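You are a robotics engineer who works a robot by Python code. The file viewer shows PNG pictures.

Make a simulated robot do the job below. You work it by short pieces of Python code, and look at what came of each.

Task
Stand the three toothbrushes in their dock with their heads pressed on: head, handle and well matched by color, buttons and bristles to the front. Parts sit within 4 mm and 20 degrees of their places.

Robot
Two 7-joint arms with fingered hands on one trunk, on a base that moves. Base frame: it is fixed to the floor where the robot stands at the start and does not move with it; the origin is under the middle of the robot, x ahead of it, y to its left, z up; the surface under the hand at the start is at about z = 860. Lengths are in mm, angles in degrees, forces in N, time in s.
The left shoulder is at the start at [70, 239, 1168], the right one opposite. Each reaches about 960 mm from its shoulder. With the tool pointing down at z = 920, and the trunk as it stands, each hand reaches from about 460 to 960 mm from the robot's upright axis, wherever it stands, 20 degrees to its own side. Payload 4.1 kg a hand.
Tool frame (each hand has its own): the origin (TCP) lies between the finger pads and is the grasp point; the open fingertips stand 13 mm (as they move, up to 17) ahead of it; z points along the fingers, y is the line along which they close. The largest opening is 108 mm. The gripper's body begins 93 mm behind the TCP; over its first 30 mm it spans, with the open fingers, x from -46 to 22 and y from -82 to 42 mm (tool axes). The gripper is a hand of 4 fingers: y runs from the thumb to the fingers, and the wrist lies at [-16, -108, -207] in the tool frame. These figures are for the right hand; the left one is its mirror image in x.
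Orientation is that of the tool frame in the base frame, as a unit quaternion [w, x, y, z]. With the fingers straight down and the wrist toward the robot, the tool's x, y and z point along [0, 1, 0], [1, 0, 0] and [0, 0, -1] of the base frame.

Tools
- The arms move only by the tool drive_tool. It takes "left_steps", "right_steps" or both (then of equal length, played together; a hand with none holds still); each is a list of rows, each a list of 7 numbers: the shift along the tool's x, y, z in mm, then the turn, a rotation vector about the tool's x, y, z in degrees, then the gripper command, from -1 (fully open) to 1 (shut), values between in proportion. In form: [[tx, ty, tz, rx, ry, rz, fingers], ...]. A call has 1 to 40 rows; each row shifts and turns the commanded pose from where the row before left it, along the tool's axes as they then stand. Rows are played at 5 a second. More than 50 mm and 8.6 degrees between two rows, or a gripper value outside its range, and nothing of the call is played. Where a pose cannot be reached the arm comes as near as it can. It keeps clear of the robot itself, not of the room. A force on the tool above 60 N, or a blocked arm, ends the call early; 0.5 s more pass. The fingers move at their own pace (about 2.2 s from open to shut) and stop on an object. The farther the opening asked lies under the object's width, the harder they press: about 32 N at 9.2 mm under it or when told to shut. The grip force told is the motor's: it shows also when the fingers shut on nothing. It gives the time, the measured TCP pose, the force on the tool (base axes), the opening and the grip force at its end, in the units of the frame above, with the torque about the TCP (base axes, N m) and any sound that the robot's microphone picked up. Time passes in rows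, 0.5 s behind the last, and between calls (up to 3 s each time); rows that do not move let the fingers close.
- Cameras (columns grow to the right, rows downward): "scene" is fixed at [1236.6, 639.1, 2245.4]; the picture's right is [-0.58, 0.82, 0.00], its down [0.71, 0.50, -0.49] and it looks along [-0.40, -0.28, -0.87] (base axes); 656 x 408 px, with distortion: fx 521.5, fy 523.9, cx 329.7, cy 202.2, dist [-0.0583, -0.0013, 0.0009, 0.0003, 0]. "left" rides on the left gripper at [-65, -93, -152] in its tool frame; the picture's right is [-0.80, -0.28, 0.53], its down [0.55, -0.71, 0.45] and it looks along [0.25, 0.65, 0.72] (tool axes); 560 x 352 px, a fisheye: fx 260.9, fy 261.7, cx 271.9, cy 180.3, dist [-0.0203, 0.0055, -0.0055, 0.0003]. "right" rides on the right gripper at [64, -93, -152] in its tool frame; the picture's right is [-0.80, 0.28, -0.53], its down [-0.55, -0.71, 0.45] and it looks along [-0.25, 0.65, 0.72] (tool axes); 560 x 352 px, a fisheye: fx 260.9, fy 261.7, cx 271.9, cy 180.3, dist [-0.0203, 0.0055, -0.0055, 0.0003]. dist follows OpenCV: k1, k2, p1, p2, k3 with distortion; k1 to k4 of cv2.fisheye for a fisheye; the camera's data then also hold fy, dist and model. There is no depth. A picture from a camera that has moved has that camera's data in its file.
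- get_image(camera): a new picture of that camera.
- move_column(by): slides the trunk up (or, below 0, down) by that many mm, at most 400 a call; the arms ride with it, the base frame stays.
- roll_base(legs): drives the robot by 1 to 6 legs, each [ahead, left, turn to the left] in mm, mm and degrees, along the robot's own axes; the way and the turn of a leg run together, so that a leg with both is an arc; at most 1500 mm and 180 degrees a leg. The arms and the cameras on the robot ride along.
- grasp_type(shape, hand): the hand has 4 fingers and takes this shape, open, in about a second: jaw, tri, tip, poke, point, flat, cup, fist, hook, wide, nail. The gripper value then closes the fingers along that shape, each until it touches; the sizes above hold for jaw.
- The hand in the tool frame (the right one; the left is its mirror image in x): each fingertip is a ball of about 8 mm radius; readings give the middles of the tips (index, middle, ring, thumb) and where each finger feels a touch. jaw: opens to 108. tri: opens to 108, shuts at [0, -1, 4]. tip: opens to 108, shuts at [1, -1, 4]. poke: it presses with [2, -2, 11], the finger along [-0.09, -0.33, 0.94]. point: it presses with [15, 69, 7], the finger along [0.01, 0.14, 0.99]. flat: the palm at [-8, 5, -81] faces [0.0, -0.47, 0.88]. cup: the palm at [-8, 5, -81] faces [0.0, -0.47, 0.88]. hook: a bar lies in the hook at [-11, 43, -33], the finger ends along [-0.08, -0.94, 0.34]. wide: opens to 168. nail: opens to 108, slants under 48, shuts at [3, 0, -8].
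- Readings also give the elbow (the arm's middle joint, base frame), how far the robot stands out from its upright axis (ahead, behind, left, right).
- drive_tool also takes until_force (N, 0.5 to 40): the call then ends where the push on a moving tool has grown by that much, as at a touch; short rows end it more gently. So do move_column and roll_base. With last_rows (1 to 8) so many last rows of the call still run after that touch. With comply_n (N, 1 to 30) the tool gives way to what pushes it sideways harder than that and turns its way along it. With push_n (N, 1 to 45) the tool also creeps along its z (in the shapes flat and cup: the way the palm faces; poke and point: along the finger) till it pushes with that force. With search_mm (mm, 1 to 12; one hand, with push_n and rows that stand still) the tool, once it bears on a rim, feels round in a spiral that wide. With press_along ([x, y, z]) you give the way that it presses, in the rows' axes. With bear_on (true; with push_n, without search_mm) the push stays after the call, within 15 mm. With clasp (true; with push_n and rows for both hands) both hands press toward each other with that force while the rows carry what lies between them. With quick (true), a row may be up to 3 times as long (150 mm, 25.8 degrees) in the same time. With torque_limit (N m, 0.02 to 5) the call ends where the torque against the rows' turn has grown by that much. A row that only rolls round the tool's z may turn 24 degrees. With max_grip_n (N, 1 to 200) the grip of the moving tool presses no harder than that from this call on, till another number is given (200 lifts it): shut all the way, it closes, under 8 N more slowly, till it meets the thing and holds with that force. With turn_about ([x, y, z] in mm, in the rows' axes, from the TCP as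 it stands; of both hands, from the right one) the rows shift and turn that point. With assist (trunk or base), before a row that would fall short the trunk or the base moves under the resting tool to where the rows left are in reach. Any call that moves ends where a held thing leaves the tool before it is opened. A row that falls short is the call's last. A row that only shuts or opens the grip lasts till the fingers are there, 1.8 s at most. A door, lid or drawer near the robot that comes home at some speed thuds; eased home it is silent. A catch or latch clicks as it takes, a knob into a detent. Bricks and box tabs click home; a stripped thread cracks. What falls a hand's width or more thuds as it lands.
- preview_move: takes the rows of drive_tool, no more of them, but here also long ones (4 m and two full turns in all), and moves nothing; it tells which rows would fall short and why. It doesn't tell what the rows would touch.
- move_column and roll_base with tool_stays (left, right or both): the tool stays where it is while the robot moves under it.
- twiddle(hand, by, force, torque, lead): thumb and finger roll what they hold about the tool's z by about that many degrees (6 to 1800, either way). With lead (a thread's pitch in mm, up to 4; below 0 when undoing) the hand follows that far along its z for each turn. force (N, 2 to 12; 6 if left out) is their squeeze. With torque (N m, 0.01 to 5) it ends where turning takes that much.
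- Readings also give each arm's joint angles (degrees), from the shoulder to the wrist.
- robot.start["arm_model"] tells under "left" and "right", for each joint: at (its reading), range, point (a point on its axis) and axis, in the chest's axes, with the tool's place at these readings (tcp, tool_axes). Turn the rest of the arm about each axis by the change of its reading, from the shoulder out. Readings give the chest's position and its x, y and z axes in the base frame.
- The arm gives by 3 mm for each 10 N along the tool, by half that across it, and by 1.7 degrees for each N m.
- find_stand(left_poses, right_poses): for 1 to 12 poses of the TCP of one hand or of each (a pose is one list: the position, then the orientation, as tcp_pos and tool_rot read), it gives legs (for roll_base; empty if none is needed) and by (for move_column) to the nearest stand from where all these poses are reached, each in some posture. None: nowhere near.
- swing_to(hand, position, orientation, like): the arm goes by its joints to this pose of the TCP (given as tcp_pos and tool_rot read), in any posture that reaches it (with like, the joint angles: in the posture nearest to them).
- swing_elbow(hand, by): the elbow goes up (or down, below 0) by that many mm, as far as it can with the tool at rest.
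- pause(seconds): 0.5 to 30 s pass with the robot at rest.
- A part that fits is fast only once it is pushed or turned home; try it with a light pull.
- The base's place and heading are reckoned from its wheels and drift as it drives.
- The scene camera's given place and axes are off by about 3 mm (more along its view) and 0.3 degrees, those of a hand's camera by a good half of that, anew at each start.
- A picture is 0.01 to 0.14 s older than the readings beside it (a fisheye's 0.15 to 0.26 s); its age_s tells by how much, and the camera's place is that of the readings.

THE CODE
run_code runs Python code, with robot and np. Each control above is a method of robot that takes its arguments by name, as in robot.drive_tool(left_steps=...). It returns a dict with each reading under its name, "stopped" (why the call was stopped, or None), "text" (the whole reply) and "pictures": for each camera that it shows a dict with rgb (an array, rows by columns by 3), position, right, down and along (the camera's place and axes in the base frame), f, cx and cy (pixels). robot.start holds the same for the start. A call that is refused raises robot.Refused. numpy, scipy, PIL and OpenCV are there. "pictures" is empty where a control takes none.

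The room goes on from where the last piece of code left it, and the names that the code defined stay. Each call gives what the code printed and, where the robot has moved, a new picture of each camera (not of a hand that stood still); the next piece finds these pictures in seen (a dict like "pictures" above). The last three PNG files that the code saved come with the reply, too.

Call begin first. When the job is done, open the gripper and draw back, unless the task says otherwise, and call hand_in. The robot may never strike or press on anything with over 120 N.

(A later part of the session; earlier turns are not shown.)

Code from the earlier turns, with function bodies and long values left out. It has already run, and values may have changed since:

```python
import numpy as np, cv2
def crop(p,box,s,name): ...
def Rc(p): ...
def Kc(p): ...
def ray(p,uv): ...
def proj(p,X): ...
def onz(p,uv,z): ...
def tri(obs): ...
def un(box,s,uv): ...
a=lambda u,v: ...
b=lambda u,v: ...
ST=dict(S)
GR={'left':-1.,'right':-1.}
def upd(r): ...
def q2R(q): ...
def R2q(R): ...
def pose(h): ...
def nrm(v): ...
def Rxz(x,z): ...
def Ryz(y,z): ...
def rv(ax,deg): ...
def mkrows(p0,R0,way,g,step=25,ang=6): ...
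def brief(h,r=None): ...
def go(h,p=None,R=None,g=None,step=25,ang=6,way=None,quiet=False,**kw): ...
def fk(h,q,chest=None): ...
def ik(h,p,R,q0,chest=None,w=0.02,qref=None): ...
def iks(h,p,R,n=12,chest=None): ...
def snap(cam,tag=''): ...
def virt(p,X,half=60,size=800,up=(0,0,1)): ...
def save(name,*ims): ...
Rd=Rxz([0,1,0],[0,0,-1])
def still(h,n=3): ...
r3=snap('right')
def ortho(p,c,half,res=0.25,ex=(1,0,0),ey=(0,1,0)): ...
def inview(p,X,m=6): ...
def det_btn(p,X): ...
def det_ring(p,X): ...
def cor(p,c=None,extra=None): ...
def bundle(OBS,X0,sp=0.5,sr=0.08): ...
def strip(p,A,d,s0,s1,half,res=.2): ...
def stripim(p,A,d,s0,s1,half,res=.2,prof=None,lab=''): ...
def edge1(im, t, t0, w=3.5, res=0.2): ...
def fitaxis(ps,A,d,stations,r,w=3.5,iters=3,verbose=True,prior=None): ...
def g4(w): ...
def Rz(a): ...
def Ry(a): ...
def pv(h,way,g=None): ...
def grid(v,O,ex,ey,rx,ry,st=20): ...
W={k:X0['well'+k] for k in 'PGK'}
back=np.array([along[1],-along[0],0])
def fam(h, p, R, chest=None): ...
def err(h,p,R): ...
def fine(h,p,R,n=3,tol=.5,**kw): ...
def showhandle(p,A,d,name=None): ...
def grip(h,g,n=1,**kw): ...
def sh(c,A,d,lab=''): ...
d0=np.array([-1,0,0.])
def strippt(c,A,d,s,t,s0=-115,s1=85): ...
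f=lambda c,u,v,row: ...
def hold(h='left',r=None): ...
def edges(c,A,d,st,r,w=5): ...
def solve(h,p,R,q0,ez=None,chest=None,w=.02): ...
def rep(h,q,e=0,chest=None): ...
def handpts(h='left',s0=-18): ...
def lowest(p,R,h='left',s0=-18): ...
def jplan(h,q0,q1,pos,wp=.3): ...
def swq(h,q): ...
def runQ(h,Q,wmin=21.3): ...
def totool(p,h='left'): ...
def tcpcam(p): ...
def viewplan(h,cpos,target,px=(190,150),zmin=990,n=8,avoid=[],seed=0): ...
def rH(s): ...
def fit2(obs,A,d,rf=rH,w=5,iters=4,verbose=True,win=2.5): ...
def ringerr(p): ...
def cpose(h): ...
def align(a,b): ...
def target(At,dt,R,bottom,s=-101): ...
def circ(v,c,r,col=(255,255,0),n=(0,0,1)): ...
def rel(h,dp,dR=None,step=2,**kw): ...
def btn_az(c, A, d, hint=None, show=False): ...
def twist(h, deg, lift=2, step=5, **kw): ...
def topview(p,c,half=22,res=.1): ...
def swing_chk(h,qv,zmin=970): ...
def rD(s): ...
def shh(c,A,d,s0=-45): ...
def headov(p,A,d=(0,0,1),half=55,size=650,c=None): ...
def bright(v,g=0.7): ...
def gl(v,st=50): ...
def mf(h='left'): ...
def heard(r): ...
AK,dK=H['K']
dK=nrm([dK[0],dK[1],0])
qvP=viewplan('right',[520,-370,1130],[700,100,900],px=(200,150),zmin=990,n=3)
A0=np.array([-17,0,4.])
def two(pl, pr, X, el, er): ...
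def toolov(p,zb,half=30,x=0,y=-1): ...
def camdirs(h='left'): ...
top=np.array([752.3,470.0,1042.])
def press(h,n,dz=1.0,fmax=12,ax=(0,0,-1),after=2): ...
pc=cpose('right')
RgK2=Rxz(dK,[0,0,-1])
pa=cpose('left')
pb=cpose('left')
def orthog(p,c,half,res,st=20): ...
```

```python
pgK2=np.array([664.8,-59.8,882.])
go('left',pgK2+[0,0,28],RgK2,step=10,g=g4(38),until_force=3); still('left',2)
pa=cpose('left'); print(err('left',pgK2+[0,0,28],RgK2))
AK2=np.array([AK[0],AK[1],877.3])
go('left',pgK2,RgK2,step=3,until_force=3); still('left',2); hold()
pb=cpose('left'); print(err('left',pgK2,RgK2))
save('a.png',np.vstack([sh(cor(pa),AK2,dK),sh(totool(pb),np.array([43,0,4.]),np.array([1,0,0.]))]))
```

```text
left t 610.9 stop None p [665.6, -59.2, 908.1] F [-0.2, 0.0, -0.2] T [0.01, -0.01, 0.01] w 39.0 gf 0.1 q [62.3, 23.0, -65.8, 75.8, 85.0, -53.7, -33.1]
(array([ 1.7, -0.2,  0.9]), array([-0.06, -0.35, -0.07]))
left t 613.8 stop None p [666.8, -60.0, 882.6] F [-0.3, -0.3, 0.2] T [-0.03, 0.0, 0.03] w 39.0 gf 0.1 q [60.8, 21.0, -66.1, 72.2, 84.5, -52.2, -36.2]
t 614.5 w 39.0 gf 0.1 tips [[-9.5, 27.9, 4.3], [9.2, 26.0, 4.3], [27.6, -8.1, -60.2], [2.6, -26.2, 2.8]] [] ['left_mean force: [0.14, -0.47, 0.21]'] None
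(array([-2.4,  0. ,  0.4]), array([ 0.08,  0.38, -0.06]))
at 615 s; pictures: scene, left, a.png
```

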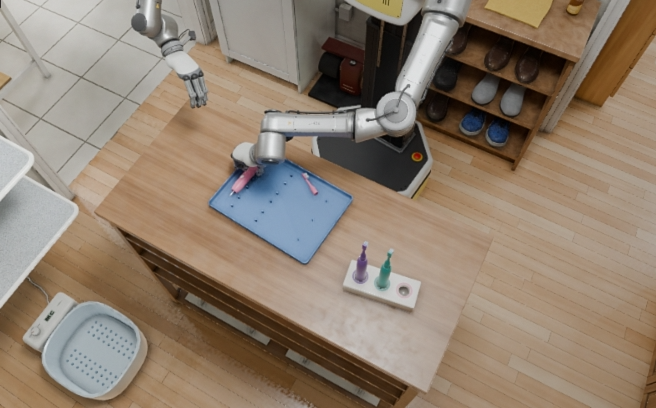

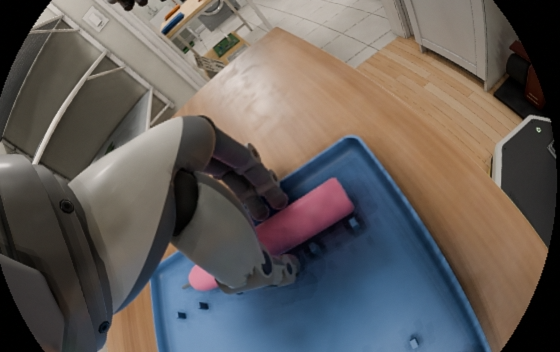

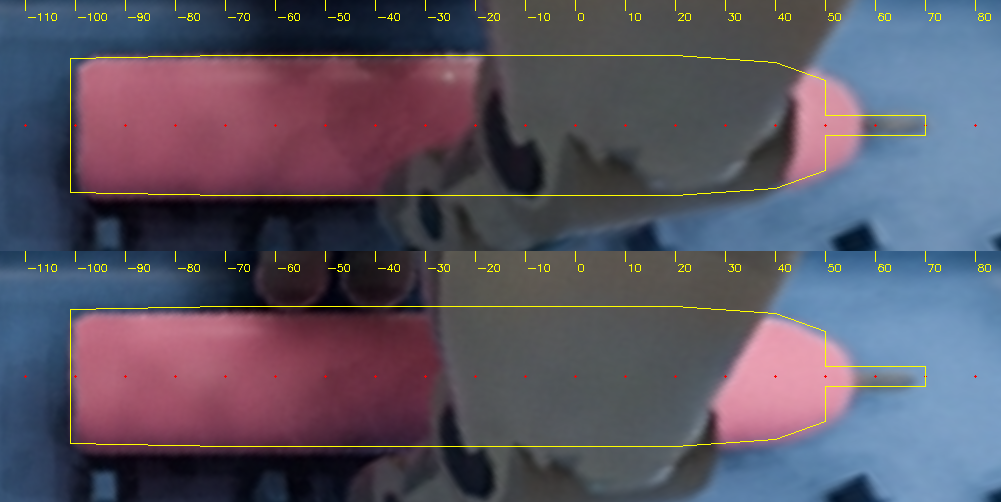

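```python
grip('left',1.0,4,max_grip_n=12); hold(r=upd(robot.pause(seconds=1.5)))
rel('left',[0,0,24],step=3,quiet=True); hold(r=upd(robot.pause(seconds=3))); pb=cpose('left'); pc=cpose('right')
save('a.png',np.vstack([sh(totool(p),np.array([43,0,4.]),np.array([1,0,0.])) for p in (pb,pc)]))
```

```text
left t 616.4 stop None p [666.1, -60.5, 881.0] F [-0.1, 0.7, 0.6] T [0.0, 0.02, 0.0] w 22.9 gf 12.2 q [60.8, 21.1, -66.2, 72.4, 84.4, -52.1, -36.0]
   > left_mean force: [0.07, -0.06, 0.22]
   > left_touch: [[-10.2, 12.0, 4.2], [9.9, 12.6, 2.1], -, [1.6, -15.3, 3.2]]
   > right_mean force: [0.16, 0.21, 0.15]
[[-10.0, 17.2, 5.1], [9.6, 17.2, 2.7], [26.8, -7.3, -66.9], [1.0, -20.1, 2.9]]
t 617.9 w 22.3 gf 12.9 tips [[-9.1, 16.7, 5.5], [9.0, 17.9, 3.4], [26.8, -4.2, -70.5], [1.0, -20.1, 2.9]] ['left_touch: [[-9.0, 11.4, 4.2], [10.7, 12.8, 4.4], -, [0.7, -15.2, 3.2]]'] ['left_mean force: [-0.23, 0.18, 0.16]'] None
t 623.0 w 22.3 gf 12.4 tips [[-9.1, 16.7, 5.5], [9.0, 17.9, 3.4], [26.8, -4.2, -70.5], [1.0, -20.1, 2.9]] ['left_touch: [[-8.2, 11.6, 4.3], [10.4, 12.1, 4.6], -, [0.5, -14.8, 2.8]]'] ['left_mean force: [0.09, -0.09, -0.96]'] None
at 623 s; pictures: scene, left, a.png
```

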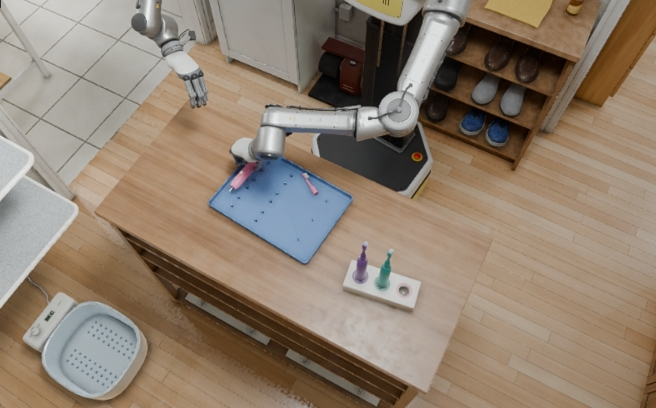

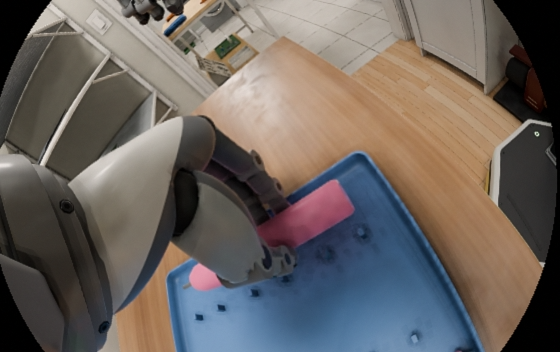

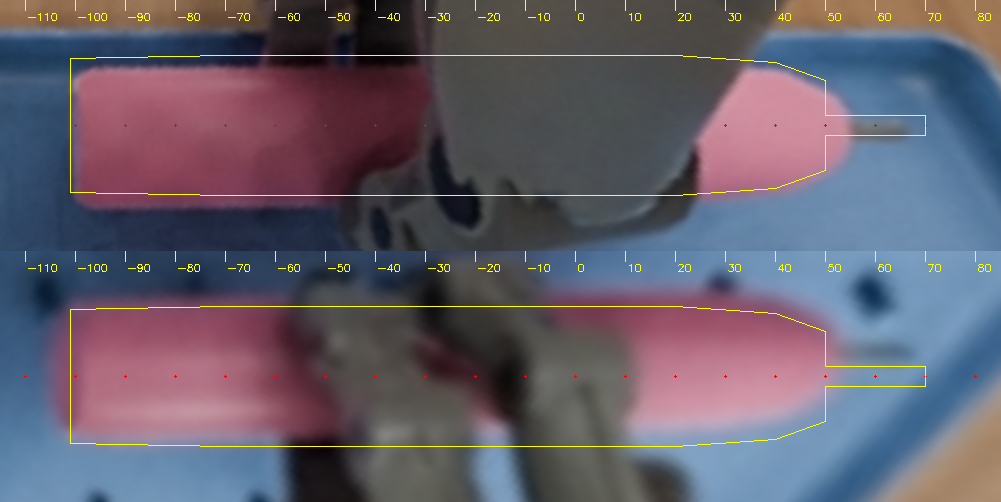

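```python
p,R=pose('left')
r=go('left',way=[(p+[20,100,2],R),([692,131,905],R),([692,131,888],R)],step=10); hold()
r=rel('left',[0,0,-10],step=1,until_force=2.5); hold(r=upd(robot.pause(seconds=.6)))
grip('left',g4(30),2); grip('left',g4(44),3)
rel('left',[0,0,90],step=10,quiet=True); still('left'); pa=cpose('left')
go('left',[700,200,1010],Rz(0)@Rd,step=15); still('left'); pb=cpose('left')
save('a.png',orthog(pa,[700,130,877],120,.36),orthog(pb,[700,130,877],120,.36))
```

```text
left t 628.1 stop None p [692.8, 131.4, 886.2] F [-0.1, -0.4, -0.4] T [0.01, 0.02, 0.02] w 22.4 gf 12.1 q [55.5, 37.5, -58.7, 73.7, 96.3, -59.3, -55.0]
   > left_touch: [[-9.3, 12.0, 3.7], [8.7, 11.9, 4.4], -, [1.3, -14.9, 2.8]]
t 628.1 w 22.4 gf 12.1 tips [[-9.4, 16.7, 3.8], [9.0, 17.9, 3.4], [26.8, -4.2, -70.5], [1.0, -20.1, 2.9]] ['left_touch: [[-9.3, 12.0, 3.7], [8.7, 11.9, 4.4], -, [1.3, -14.9, 2.8]]'] [] None
left t 630.2 stop stopped in row 8 (left hand): the force on the tool changed by as much as was asked; the commanded pose now lies on the row's line, as far along as the tool got p [692.7, 132.0, 882.5] F [0.2, -0.4, 0.9] T [-0.03, 0.02, -0.02] w 22.9 gf 11.3 q [55.3, 37.2, -58.7, 73.2, 96.1, -59.1, -55.3]
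   > left_touch: [[-8.6, 12.4, 4.6], [8.7, 11.8, 3.7], -, [0.6, -15.5, 3.1]]
t 630.8 w 22.0 gf 12.6 tips [[-9.4, 16.7, 3.8], [9.0, 17.9, 3.4], [26.8, -4.2, -70.5], [1.0, -20.1, 2.9]] ['left_touch: [[-9.1, 11.7, 4.0], [9.1, 12.4, 4.3], -, [0.8, -14.5, 3.2]]'] ['left_mean force: [-0.19, 0.1, 0.69]'] None
left t 632.3 stop None p [693.6, 131.1, 881.8] F [-0.3, 0.0, 0.1] T [0.04, 0.02, -0.02] w 29.7 gf 0.0 q [55.3, 37.2, -58.6, 73.1, 96.1, -59.1, -55.5]
   > left_mean force: [-0.01, -0.33, 0.32]
   > right_mean force: [0.17, 0.07, -0.01]
[[-10.4, 22.1, 4.9], [10.5, 23.5, 4.2], [26.8, -8.0, -61.2], [0.8, -22.6, 3.0]]
left t 633.5 stop None p [693.5, 130.9, 881.8] F [0.4, 0.4, 0.6] T [-0.01, 0.04, 0.02] w 42.5 gf 0.1 q [55.3, 37.2, -58.6, 73.1, 96.1, -59.1, -55.5]
   > left_mean force: [-0.2, 0.01, 0.23]
   > right_mean force: [-0.13, -0.02, 0.07]
[[-10.9, 28.9, 5.7], [10.5, 28.9, 3.4], [27.0, -8.4, -60.0], [2.4, -30.2, 3.0]]
left t 639.9 stop None p [701.1, 200.2, 1010.9] F [0.4, 0.8, 1.5] T [-0.03, 0.01, 0.03] w 42.9 gf 0.0 q [48.4, 47.7, -54.1, 106.8, 33.6, -75.9, 64.1]
at 641 s; pictures: scene, left, a.png
```

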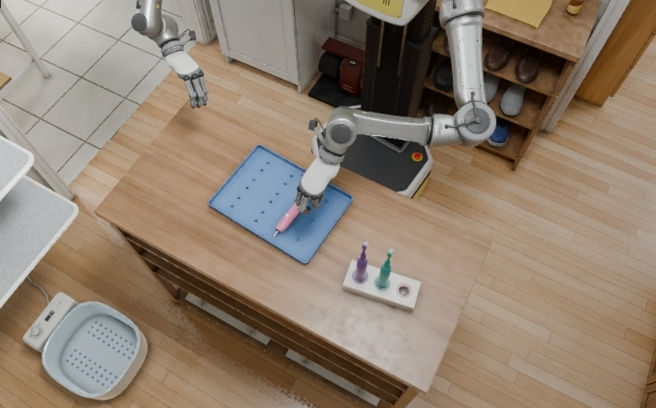

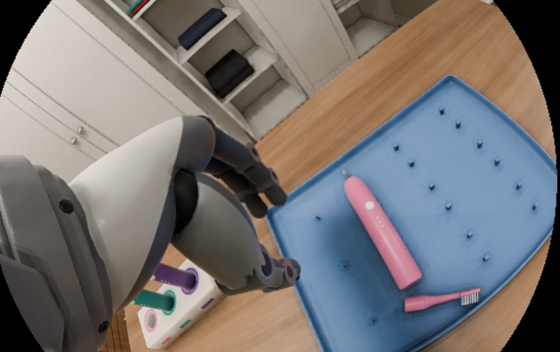

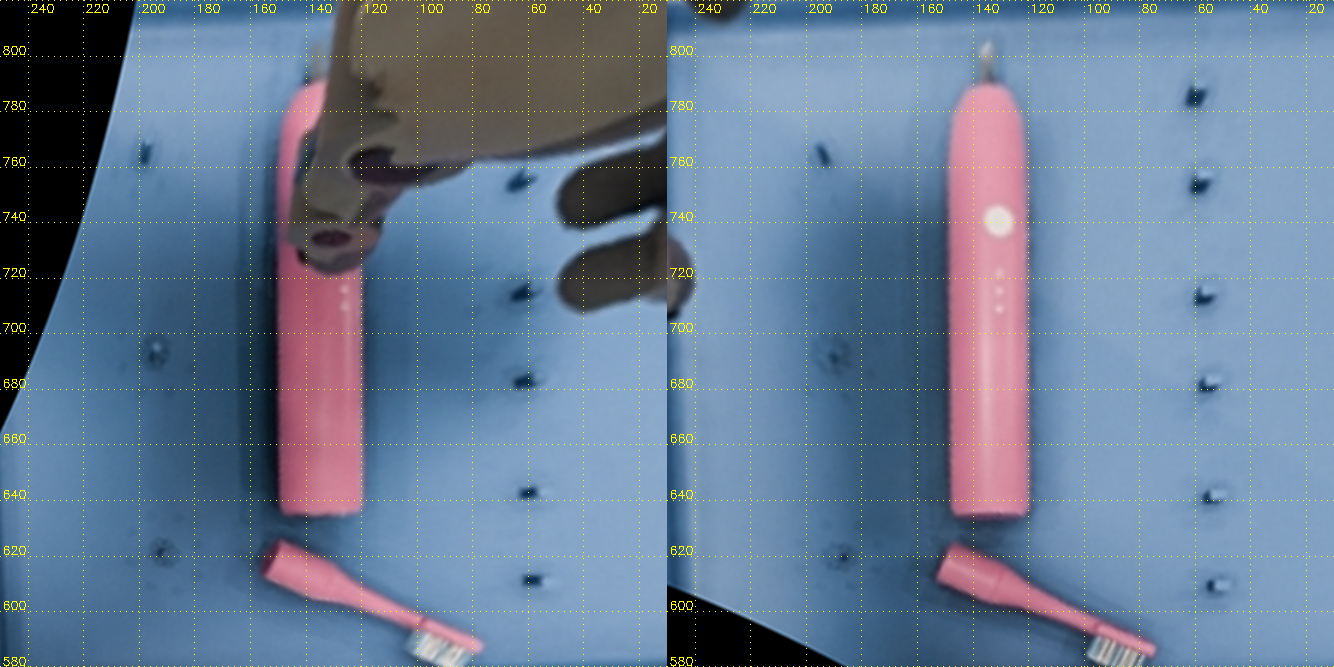

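```python
AK3=np.array([735.5,135.0,877.]); dK3=nrm([1,.008,0]); RgK=Rxz(-dK3,[0,0,-1]); pgK=AK3-17*dK3; pgK[2]=882
q0=np.array(ST['left_joint angles']); ph=pgK+[0,0,65]
q1,e=solve('left',ph,RgK,[75,22,-86,68,68,-106,156],1240); rep('left',q1,e)
p0=fk('left',q0)[0]
Q=jplan('left',q0,q1,[p0+(ph-p0)*t+[0,0,10] for t in (.33,.66)])
for q in Q: swq('left',q)
cpose('left'); go('left',pgK+[0,0,25],RgK,step=8,until_force=3); still('left',2)
pa=cpose('left'); print(err('left',pgK+[0,0,25],RgK))
go('left',pgK+[0,0,3],RgK,step=4,until_force=3)
r=rel('left',[0,0,-12],step=1,until_force=2.5); hold(); still('left',2); pb=cpose('left'); print(pose('left')[0])
save('a.png',np.vstack([sh(cor(pa),AK3,dK3),sh(totool(pb),A0-[0,0,5],d0)]))
```

```text
[  75.   21.  -85.   67.   65. -105.  152.] e 0.0 m 10.0 elb [ 465.  259. 1240.] wr [ 703.   26. 1154.]
[714. 175. 994.] x [-0.49  0.87 -0.03] z [-0.14 -0.12 -0.98] low 967 [ 59.  42. -63.  95.  45. -88.  93.] elb [ 409.  411. 1206.]
[721. 153. 971.] x [-0.87  0.49  0.05] z [-0.13 -0.14 -0.98] low 943 [ 68.  33. -74.  82.  55. -98. 122.] elb [ 446.  343. 1230.]
[718. 135. 947.] x [-1.   -0.01 -0.  ] z [ 0.  0. -1.] low 919 [  75.   21.  -85.   67.   65. -105.  152.] elb [ 465.  259. 1240.]
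dt 1.1 dq [-2. -1.  3.  0. -2. -2. -1.] p [713.1, 175.4, 994.6] w 42.9 [] None
dt 1.2 dq [-2. -1.  3.  1. -2. -2. -1.] p [719.7, 151.8, 973.6] w 42.9 [] None
dt 1.2 dq [-2.  0.  4.  1. -3. -3. -0.] p [717.6, 133.5, 949.0] w 42.9 [] None
left t 646.4 stop None p [719.4, 134.5, 906.8] F [-0.3, 0.2, -0.3] T [-0.01, 0.01, -0.01] w 42.9 gf 0.1 q [70.6, 18.1, -83.4, 61.0, 60.3, -103.0, 149.3]
(array([-1.1,  1.6,  1. ]), array([ 0.13, -0.3 , -0.15]))
left t 648.6 stop None p [715.7, 136.3, 885.6] F [-0.4, 0.0, 0.6] T [0.01, 0.0, -0.01] w 42.9 gf 0.0 q [69.1, 16.9, -84.1, 58.8, 59.2, -101.2, 148.9]
left t 651.3 stop stopped in row 11 (left hand): the force on the tool changed by as much as was asked; the commanded pose now lies on the row's line, as far along as the tool got p [718.2, 135.6, 877.5] F [0.0, -0.1, -0.4] T [0.0, -0.01, -0.01] w 44.7 gf 0.0 q [68.6, 16.0, -84.4, 57.0, 58.8, -100.3, 148.4]
t 651.3 w 44.7 gf 0.0 tips [[-10.2, 30.0, 4.4], [10.5, 28.9, 3.4], [27.0, -8.4, -60.0], [2.4, -30.2, 3.0]] [] [] stopped in row 11 (left hand): the force on the tool changed by as much as was asked; the commanded pose now lies on the row's line, as far along as the tool got
[718.66  135.56  878.046]
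at 652 s; pictures: scene, left, a.png
```

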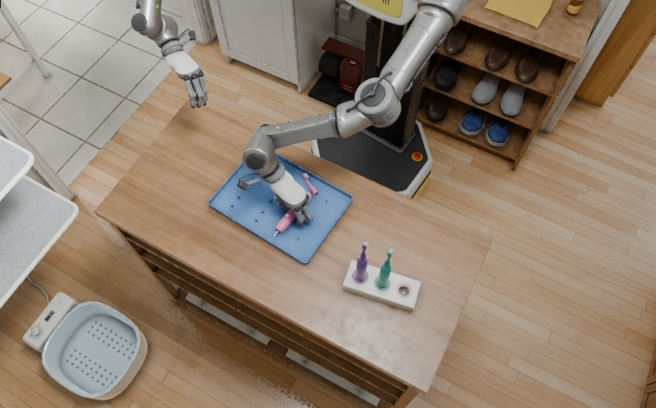

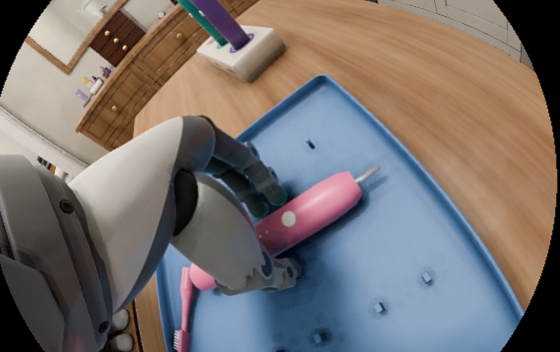

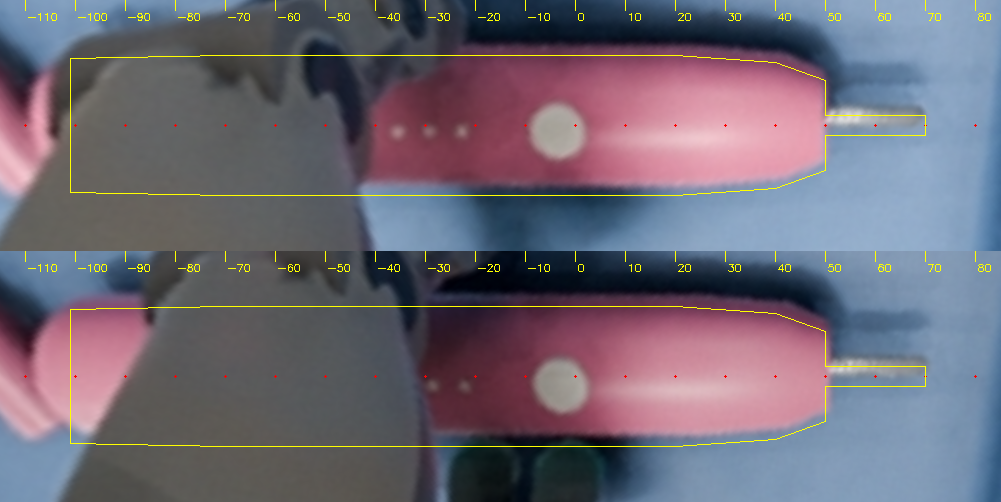

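```python
rel('left',[0,0,-1],quiet=True); still('left',3); hold()
okc=mf()[2]>0.7 or 'left_touch' in ST['text']
if okc:
    p,R=pose('left'); rel('left',np.array([0,0,5.8])-1.0*R[:,1],step=2.5,quiet=True); still('left',2)
    grip('left',1.0,4,max_grip_n=12); hold(r=upd(robot.pause(seconds=2)))
    pa=cpose('left')
    rel('left',[0,0,12],step=3,quiet=True); hold(r=upd(robot.pause(seconds=3))); pb=cpose('left')
    hold(r=upd(robot.pause(seconds=4))); pb2=cpose('left')
    save('a.png',np.vstack([sh(totool(p),A0,d0) for p in [pa,pb,pb2]]))
```

```text
t 653.1 w 43.4 gf 0.1 tips [[-10.1, 30.1, 3.8], [10.5, 28.9, 3.4], [27.0, -8.4, -60.0], [2.4, -30.2, 3.0]] ['left_touch: [[-14.0, 30.9, 13.0], -, -, -]'] ['left_mean force: [0.29, 0.26, 2.61]'] None
left t 657.6 stop None p [718.1, 136.1, 880.2] F [-0.1, -0.3, -0.2] T [0.01, -0.01, 0.01] w 21.7 gf 12.8 q [68.8, 16.6, -83.9, 58.4, 58.7, -101.0, 148.9]
   > left_mean force: [0.15, -0.02, -0.08]
   > left_touch: [[-9.8, 12.4, 5.3], [10.3, 11.5, 4.3], -, [1.0, -15.2, 2.1]]
   > right_mean force: [-0.01, 0.06, 0.05]
[[-9.9, 17.1, 5.7], [9.5, 18.4, 4.0], [27.9, -5.5, -71.0], [0.8, -20.1, 3.6]]
t 659.6 w 20.7 gf 11.9 tips [[-9.9, 17.1, 5.7], [8.4, 18.0, 4.6], [27.9, -5.5, -71.0], [0.8, -20.1, 3.6]] ['left_touch: [[-9.9, 11.7, 5.1], [9.3, 11.9, 3.9], -, [1.2, -15.2, 3.0]]'] ['left_mean force: [-0.1, 0.11, -0.07]'] None
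t 663.9 w 22.1 gf 12.2 tips [[-9.9, 17.1, 5.7], [9.9, 17.1, 3.3], [27.9, -5.5, -71.0], [0.8, -20.1, 3.6]] ['left_touch: [[-9.3, 11.4, 3.2], [9.3, 12.8, 3.8], -, [1.2, -14.9, 3.7]]'] ['left_mean force: [-0.03, 0.05, -1.1]'] None
t 667.9 w 21.7 gf 11.7 tips [[-9.9, 17.1, 5.7], [9.8, 17.0, 3.9], [27.9, -5.5, -71.0], [0.8, -20.1, 3.6]] ['left_touch: [[-10.1, 12.2, 4.3], [10.1, 11.9, 4.3], -, [0.6, -15.3, 2.7]]'] ['left_mean force: [0.07, -0.05, -1.11]'] None
at 668 s; pictures: scene, left, a.png
```

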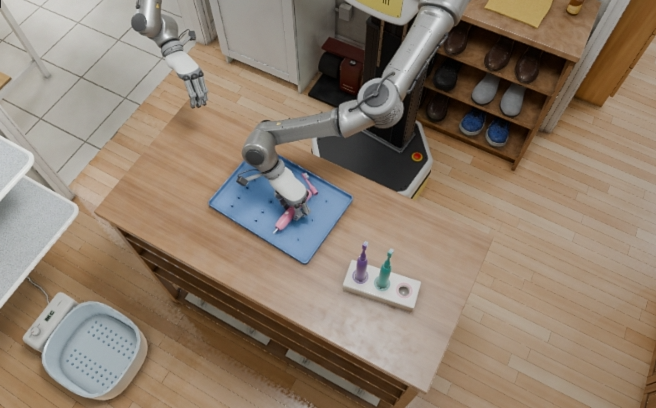

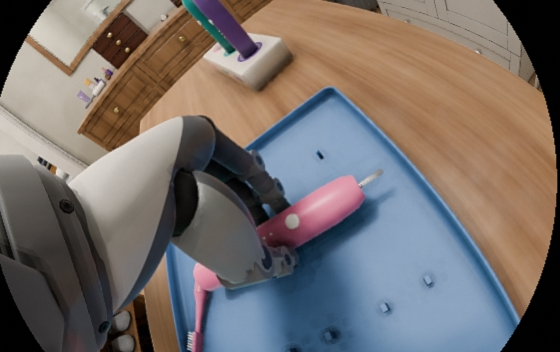

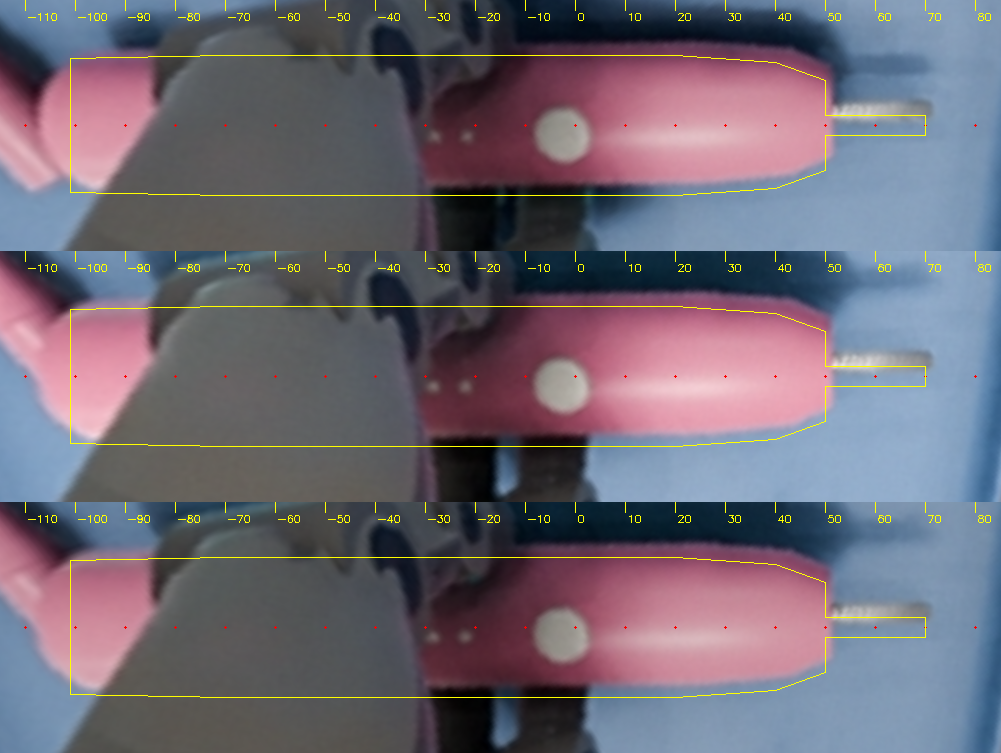

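```python
p,R=pose('left')
way=[(p+[0,0,25],R),([680,145,922],R),([655,170,922],Rz(45)@Rd),([635,230,922],Rd),([615,370,930],Rz(-15)@Rd)]
r=go('left',way=way[:4],step=8,ang=4); hold()
if not r['stopped']:
    r=go('left',way=way[4:],step=10,ang=4); still('left'); hold()
pb=cpose('left')
q0=np.array(ST['left_joint angles'])
RUk=Rxz([0,0,-1],Rz(-11)@back); pU=np.array([630,490,1000.])
q1,e=solve('left',pU,RUk,[10,47,-30,108,135,77,0],1060); rep('left',q0); rep('left',q1,e)
p0=fk('left',q0)[0]
pos=[p0+(pU-p0)*t+[-10*np.sin(np.pi*t),0,14*np.sin(np.pi*t)] for t in np.linspace(0,1,11)[1:-1]]
Q=jplan('left',q0,q1,pos)
save('a.png',np.vstack([sh(totool(p),A0,d0) for p in [pb2,pb]]))
```

```text
left t 675.8 stop None p [635.8, 230.0, 920.3] F [0.5, -0.5, -1.1] T [-0.05, -0.04, 0.01] w 21.5 gf 12.1 q [66.8, 61.1, -100.7, 112.3, 22.9, -52.6, 99.2]
   > left_touch: [[-9.8, 11.2, 4.0], [8.6, 12.5, 3.8], -, [1.0, -15.2, 3.0]]
t 675.8 w 21.5 gf 12.1 tips [[-10.2, 17.3, 3.8], [8.6, 16.4, 4.1], [27.9, -5.5, -71.0], [0.8, -20.1, 3.6]] ['left_touch: [[-9.8, 11.2, 4.0], [8.6, 12.5, 3.8], -, [1.0, -15.2, 3.0]]'] [] None
left t 679.3 stop None p [614.9, 369.8, 929.3] F [-0.7, 0.2, -1.2] T [0.01, 0.02, 0.01] w 22.0 gf 12.2 q [63.0, 77.4, -103.8, 107.5, 20.7, -24.2, 80.7]
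   > left_touch: [[-10.8, 11.0, 4.1], [9.1, 11.6, 3.4], -, [0.4, -14.9, 3.3]]
t 680.4 w 22.1 gf 12.0 tips [[-10.2, 17.3, 3.8], [8.6, 16.4, 4.1], [27.9, -5.5, -71.0], [0.8, -20.1, 3.6]] ['left_touch: [[-9.9, 10.7, 3.7], [9.1, 12.2, 4.0], -, [1.1, -15.6, 3.3]]'] ['left_mean force: [-0.1, 0.08, -0.85]'] None
   [  63.   77. -104.  108.   21.  -24.   81.] e 0.0 m 36.0 elb [ 280.  568. 1335.] wr [ 510.  410. 1141.]
   [  5.  46. -21. 108. 135.  71.  -2.] e 0.0 m 29.0 elb [ 131.  505. 1060.] wr [433. 364. 984.]
[610. 380. 943.] x [ 0.23  0.96 -0.19] z [-0.01 -0.19 -0.98] low 909 [ 55.  81. -94. 105.  32. -13.  73.] elb [ 252.  583. 1326.]
[609. 393. 955.] x [ 0.21  0.91 -0.36] z [ 0.04 -0.38 -0.93] low 906 [ 47.  83. -85. 103.  44.  -3.  65.] elb [ 226.  593. 1316.]
[608. 405. 965.] x [ 0.2   0.84 -0.51] z [ 0.14 -0.53 -0.83] low 905 [ 38.  83. -77. 102.  56.   8.  56.] elb [ 203.  600. 1302.]
[609. 417. 974.] x [ 0.19  0.76 -0.62] z [ 0.27 -0.65 -0.71] low 904 [ 30.  83. -69. 101.  68.  18.  48.] elb [ 183.  604. 1283.]
[611. 429. 981.] x [ 0.18  0.68 -0.72] z [ 0.44 -0.7  -0.55] low 904 [ 22.  80. -62. 101.  79.  28.  40.] elb [ 165.  604. 1258.]
[613. 441. 987.] x [ 0.16  0.59 -0.79] z [ 0.62 -0.68 -0.38] low 904 [ 15.  76. -55. 101.  91.  37.  32.] elb [ 149.  600. 1225.]
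[617. 453. 991.] x [ 0.13  0.49 -0.86] z [ 0.79 -0.57 -0.21] low 904 [  9.  70. -47. 102. 102.  46.  23.] elb [ 135.  588. 1186.]
[622. 466. 995.] x [ 0.09  0.37 -0.93] z [ 0.92 -0.38 -0.06] low 895 [  6.  63. -39. 104. 113.  55.  15.] elb [ 126.  568. 1142.]
[627. 478. 998.] x [ 0.04  0.21 -0.98] z [ 0.99 -0.15  0.01] low 899 [  5.  54. -31. 106. 124.  63.   6.] elb [ 124.  540. 1098.]
[ 630.  490. 1000.] x [ 0. -0. -1.] z [1.   0.09 0.  ] low 902 [  5.  46. -21. 108. 135.  71.  -2.] elb [ 131.  505. 1060.]
at 680 s; pictures: scene, left, a.png
```

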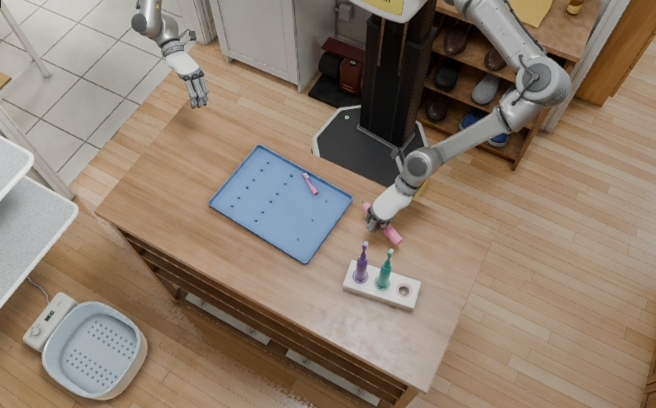

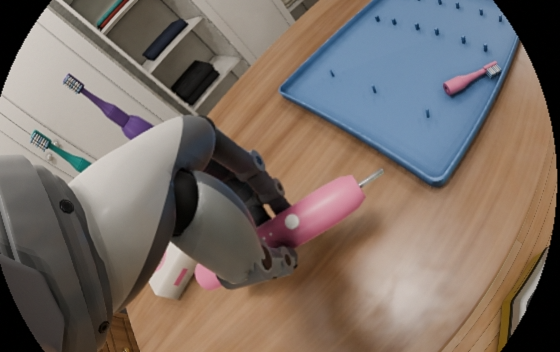

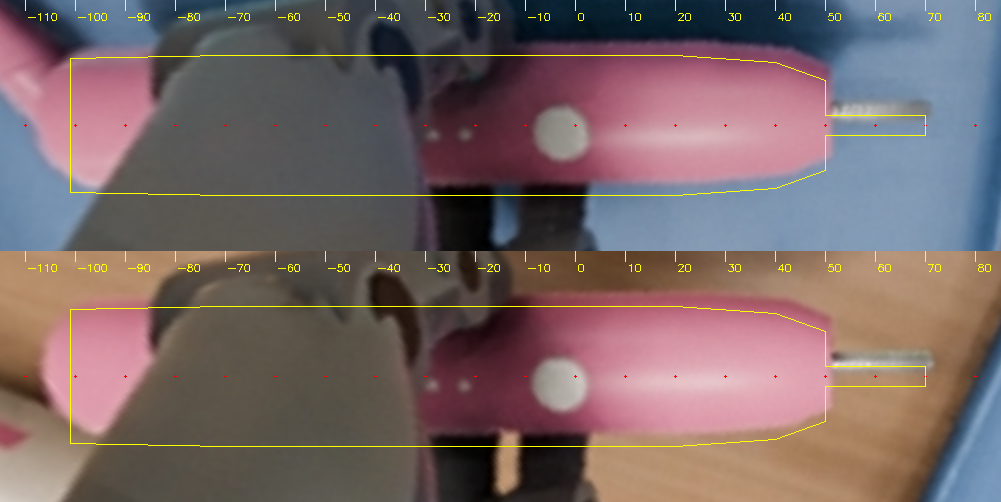

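```python
ok=runQ('left',Q,wmin=19); still('left'); hold()
if ok:
    qvD4=viewplan('right',[630,110,1080],[720,520,950],px=(190,150),avoid=[(np.array([770,411,1080]),90),(np.array([565,400,1050]),70)],zmin=1000,n=2)
    swing_chk('right',qvD4); still('right')
    pb=cpose('left'); pc=cpose('right'); t,R=pose('left')
    A,d=fit2([(cor(pb),[-98,-94,10,20,30]),(cor(pc),[-90,-80,-70,-60,-50,10,20,30])],t+R@np.array([-18,-2.5,4]),R@[-1,-.01,-.01])
    print('in tool',R.T@(A-t),R.T@d); o=btn_az(cor(pb),A,d,hint=196); print(o[:-1])
    save('a.png',np.vstack([sh(cor(p),A,d) for p in [pb,pc]]))
```

```text
dt 1.0 dq [ 2.  1. -1.  2.  0. -0.  0.] p [610.2, 381.7, 944.4] w 21.4 ['left_touch: [[-9.8, 10.9, 3.6], [9.0, 12.0, 4.2], -, [0.8, -16.6, 3.6]]'] None
dt 1.8 dq [ 1.  2. -1.  1. -4.  0.  4.] p [609.7, 392.8, 947.5] w 21.6 ['left_touch: [[-9.9, 11.0, 4.6], [9.1, 11.8, 4.1], -, [1.0, -15.7, 3.6]]'] None
dt 1.0 dq [-4. -1.  5. -0. -5. -1.  4.] p [609.2, 403.4, 944.8] w 21.4 ['left_touch: [[-9.7, 10.4, 3.3], [9.1, 12.1, 3.7], -, [0.0, -15.7, 2.8]]'] None
dt 1.0 dq [-3.  0.  3.  1.  0. -1. -1.] p [606.8, 416.6, 963.0] w 21.5 ['left_touch: [[-10.4, 10.5, 4.0], [10.3, 12.0, 4.1], -, [1.1, -16.6, 3.4]]'] None
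dt 1.0 dq [-3. -0.  4.  1. -1. -1. -0.] p [609.3, 430.1, 971.7] w 21.9 ['left_touch: [[-9.4, 11.1, 3.4], [10.4, 11.0, 4.4], -, [0.7, -15.9, 2.1]]'] None
dt 1.6 dq [-2. -0.  3.  1. -1. -1. -0.] p [614.0, 442.1, 976.0] w 22.2 ['left_touch: [[-10.3, 11.0, 5.0], [11.0, 10.2, 4.4], -, [0.9, -16.1, 3.1]]'] None
dt 1.0 dq [-2. -0.  2.  1. -0. -1. -1.] p [617.5, 453.6, 981.0] w 22.3 ['left_touch: [[-9.7, 10.3, 3.9], [9.8, 11.6, 4.2], -, [1.1, -15.5, 2.6]]'] None
dt 0.9 dq [-2. -1.  3.  1. -0. -1. -1.] p [622.5, 464.6, 984.7] w 22.2 ['left_touch: [[-10.1, 11.2, 3.6], [9.7, 11.0, 5.0], -, [0.1, -15.9, 2.7]]'] None
dt 1.1 dq [-0.  0.  0.  1.  0.  0. -0.] p [627.6, 478.6, 985.8] w 22.2 ['left_touch: [[-10.1, 11.4, 3.9], [10.6, 11.5, 3.8], -, [1.2, -16.1, 3.3]]'] None
dt 1.0 dq [ 0.  1. -1.  1.  1.  2.  0.] p [629.9, 492.1, 989.6] w 22.1 ['left_touch: [[-10.0, 11.0, 4.0], [9.3, 11.3, 3.9], -, [1.2, -16.0, 2.6]]'] None
t 693.1 w 22.0 gf 12.2 tips [[-10.4, 16.1, 4.8], [8.6, 16.4, 4.1], [27.9, -5.5, -71.0], [0.8, -22.2, 3.1]] ['left_touch: [[-10.1, 10.9, 4.2], [10.4, 12.2, 4.1], -, [1.5, -16.5, 3.5]]'] ['left_mean force: [0.08, -0.04, -0.96]'] None
3 [  92.   11.  -99.   50. -149.  -21. -157.] tcp [ 732.  266. 1072.] cam [ 629.  107. 1081.] wr [ 657.   65. 1165.] elb [ 470. -160. 1328.] z [ 0.61  0.53 -0.59]
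3 [  92.   11.  -99.   50. -149.  -21. -157.] tcp [ 732.  266. 1072.] cam [ 629.  107. 1081.] wr [ 657.   65. 1165.] elb [ 470. -160. 1328.] z [ 0.61  0.53 -0.59]
[[643.0, -252.0, 1050.0], [682.0, -203.0, 1051.0], [714.0, -145.0, 1052.0], [739.0, -81.0, 1055.0], [755.0, -13.0, 1058.0], [762.0, 58.0, 1061.0], [760.0, 129.0, 1065.0], [750.0, 199.0, 1069.0], [732.0, 266.0, 1072.0]]
dt 3.1 dq [-0.  1.  2.  3. -2.  2.  0.] p [732.2, 266.6, 1071.9] w 7.6 [] None
A [ 634.   486.5 1006.6] d [-0.024 -0.019  1.   ] res [-0.3  0.4 -0.1  0.   0.1 -0.4 -0.4  0.2  0.2  0.7 -0.1  0.1 -0.1] dw [-1.5 -1.4 -1.6 -1.5 -0.9 -2.  -2.5  1.8  1.  -0.   1.3  1.3 -1.7]
in tool [-17.988  -3.811   4.196] [-0.999 -0.021 -0.023]
(np.float64(198.5), np.float64(1.4), 'cam az', 215, 'span', 38)
at 697 s; pictures: scene, right, left, a.png
```

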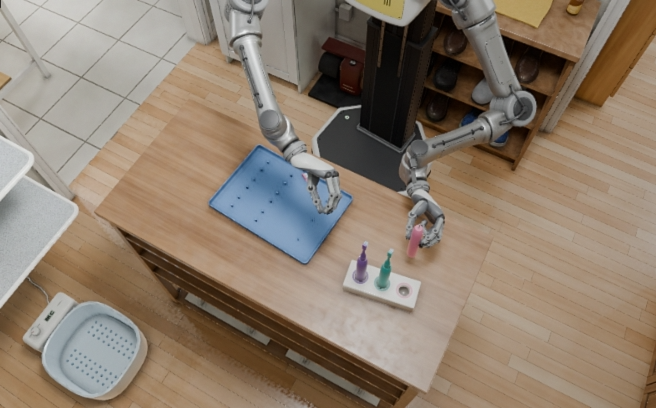

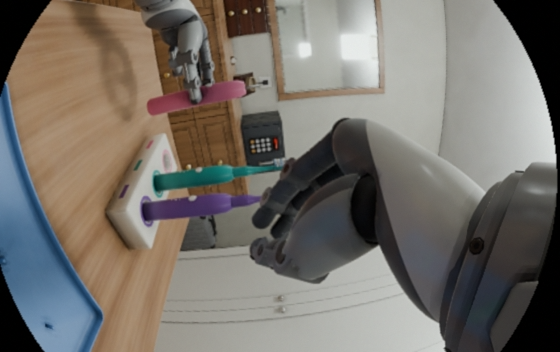

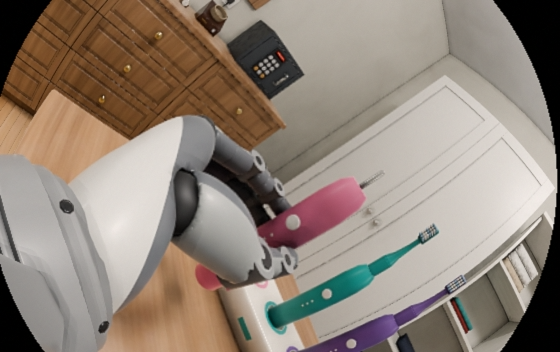

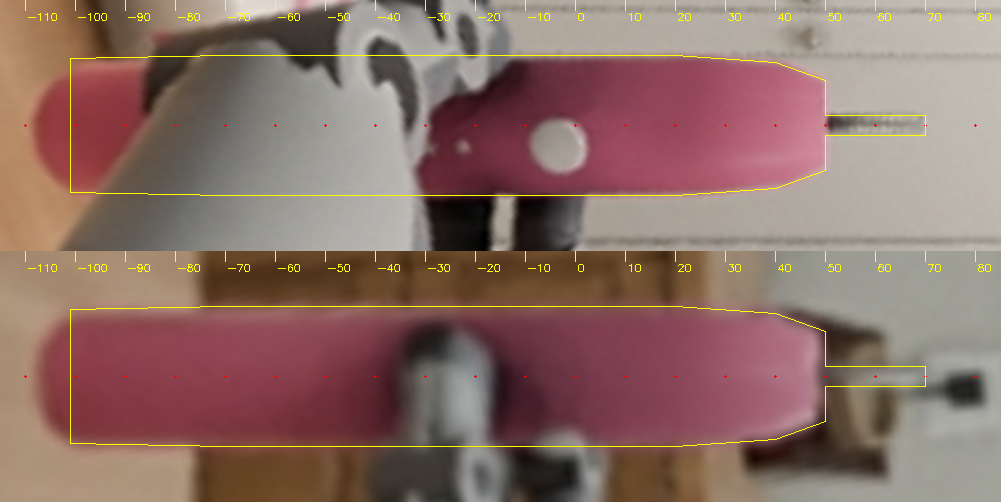

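```python
At,dt=R.T@(A-t),R.T@d
pt,Rt=target(At,dt,Rz(-1.5)@R,W['K']+[0,0,9]+[0,-2,0]); print(pt)
p,R_=pose('left')
go('left',way=[(p+[0,15,14],R_),(pt+[-60,-2,9],Rt),(pt+[0,0,6],Rt),(pt,Rt)],step=10); still('left'); hold()
pb=cpose('left'); pc=cpose('right'); print(err('left',pt,Rt))
save('a.png',*[gl(virt(cor(p),W['K']+[0,0,15],45,650)) for p in (pb,pc)])
```

```text
[730.383 530.859 990.185]
left t 701.1 stop None p [729.1, 531.1, 990.0] F [0.1, -0.8, -1.8] T [0.01, -0.01, 0.03] w 21.3 gf 12.2 q [17.3, 45.6, -21.0, 89.8, 140.6, 60.0, -1.4]
   > left_touch: [[-10.5, 11.3, 3.8], [10.0, 11.8, 3.7], -, [1.4, -16.3, 3.0]]
t 702.2 w 21.5 gf 11.9 tips [[-10.4, 16.1, 4.8], [9.8, 16.9, 3.6], [27.9, -5.5, -71.0], [0.8, -22.2, 3.1]] ['left_touch: [[-9.7, 10.2, 4.7], [10.1, 12.0, 4.2], -, [1.4, -15.9, 3.3]]'] ['left_mean force: [0.33, 0.0, -1.14]'] None
(array([ 0.7,  0.8, -0.7]), array([-0.07,  0.13, -0.08]))
at 702 s; pictures: scene, left, a.png
```

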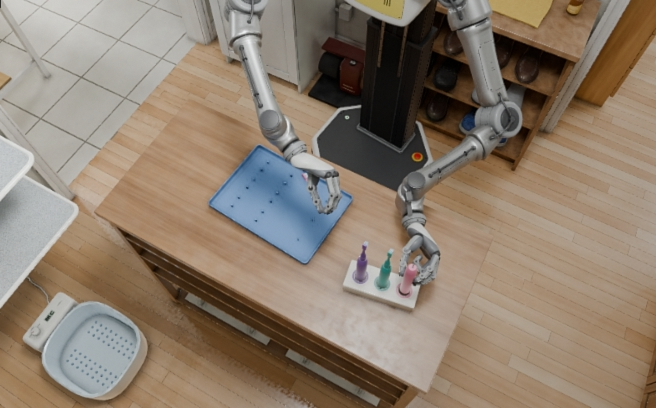

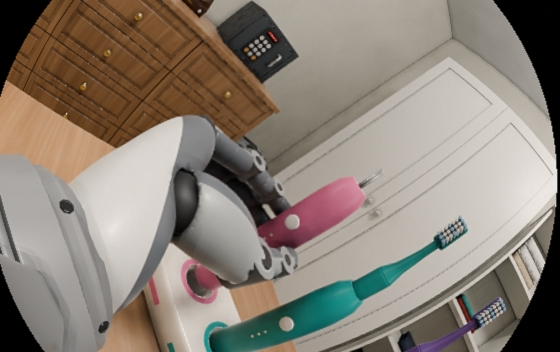

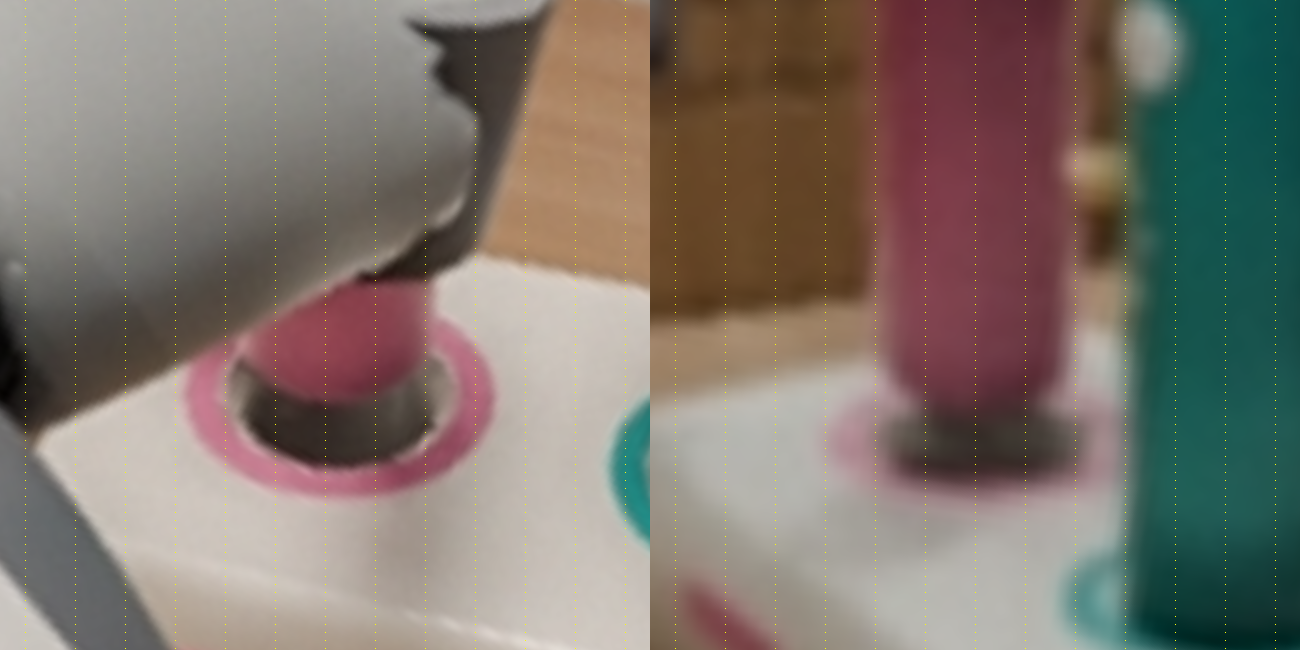

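```python
dd=two(pb,pc,W['K'],.4,.7); print(dd)
rel('left',dd+[0,0,-2],quiet=True); still('left',1)
r=rel('left',[0,0,-26],step=2,until_force=3.5); hold()
if not r['stopped']:
    r=rel('left',[0,0,-14],step=1,until_force=3.5)
hold(r=upd(robot.pause(seconds=1))); brief('left')
pb=cpose('left'); pc=cpose('right'); print(pose('left')[0])
save('a.png',*[virt(cor(p),W['K']+[0,0,60],100,650) for p in (pb,pc)])
```

```text
[0.725 0.008 0.   ]
left t 707.0 stop None p [731.1, 532.2, 964.0] F [-0.5, -0.7, -1.1] T [0.02, 0.01, 0.01] w 21.5 gf 11.7 q [17.2, 43.3, -21.7, 85.7, 136.7, 58.1, 1.9]
   > left_touch: [[-10.0, 11.3, 4.2], [10.4, 12.0, 3.9], -, [0.5, -16.0, 3.1]]
t 707.0 w 21.5 gf 11.7 tips [[-10.4, 16.1, 4.8], [9.8, 16.9, 3.6], [27.9, -5.5, -71.0], [0.8, -22.2, 3.1]] ['left_touch: [[-10.0, 11.3, 4.2], [10.4, 12.0, 3.9], -, [0.5, -16.0, 3.1]]'] [] None
left t 709.7 stop stopped in row 11 (left hand): the force on the tool changed by as much as was asked; the commanded pose now lies on the row's line, as far along as the tool got p [729.7, 531.4, 955.6] F [1.0, 0.2, 1.2] T [-0.01, 0.0, -0.05] w 22.3 gf 12.0 q [17.6, 43.1, -22.9, 84.5, 136.0, 58.2, 3.4]
   > left_touch: [[-10.1, 10.7, 4.1], [9.7, 11.6, 3.3], -, [0.8, -16.1, 2.7]]
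t 710.7 w 22.3 gf 12.1 tips [[-10.9, 15.8, 4.0], [9.8, 16.9, 3.6], [27.9, -5.5, -71.0], [1.3, -21.2, 3.4]] ['left_touch: [[-10.2, 11.3, 4.5], [10.3, 12.2, 3.8], -, [0.9, -16.0, 2.9]]'] ['left_mean force: [0.07, 0.25, 0.34]'] None
left t 710.7 stop None p [729.7, 531.4, 955.6] F [-0.1, -0.2, 1.1] T [-0.01, -0.02, -0.05] w 22.3 gf 12.1 q [17.6, 43.1, -22.9, 84.5, 136.0, 58.2, 3.4]
   > left_mean force: [0.07, 0.25, 0.34]
   > left_touch: [[-10.2, 11.3, 4.5], [10.3, 12.2, 3.8], -, [0.9, -16.0, 2.9]]
   > right_mean force: [0.18, -0.05, -0.05]
[728.798 532.185 955.751]
at 711 s; pictures: scene, left, a.png
```

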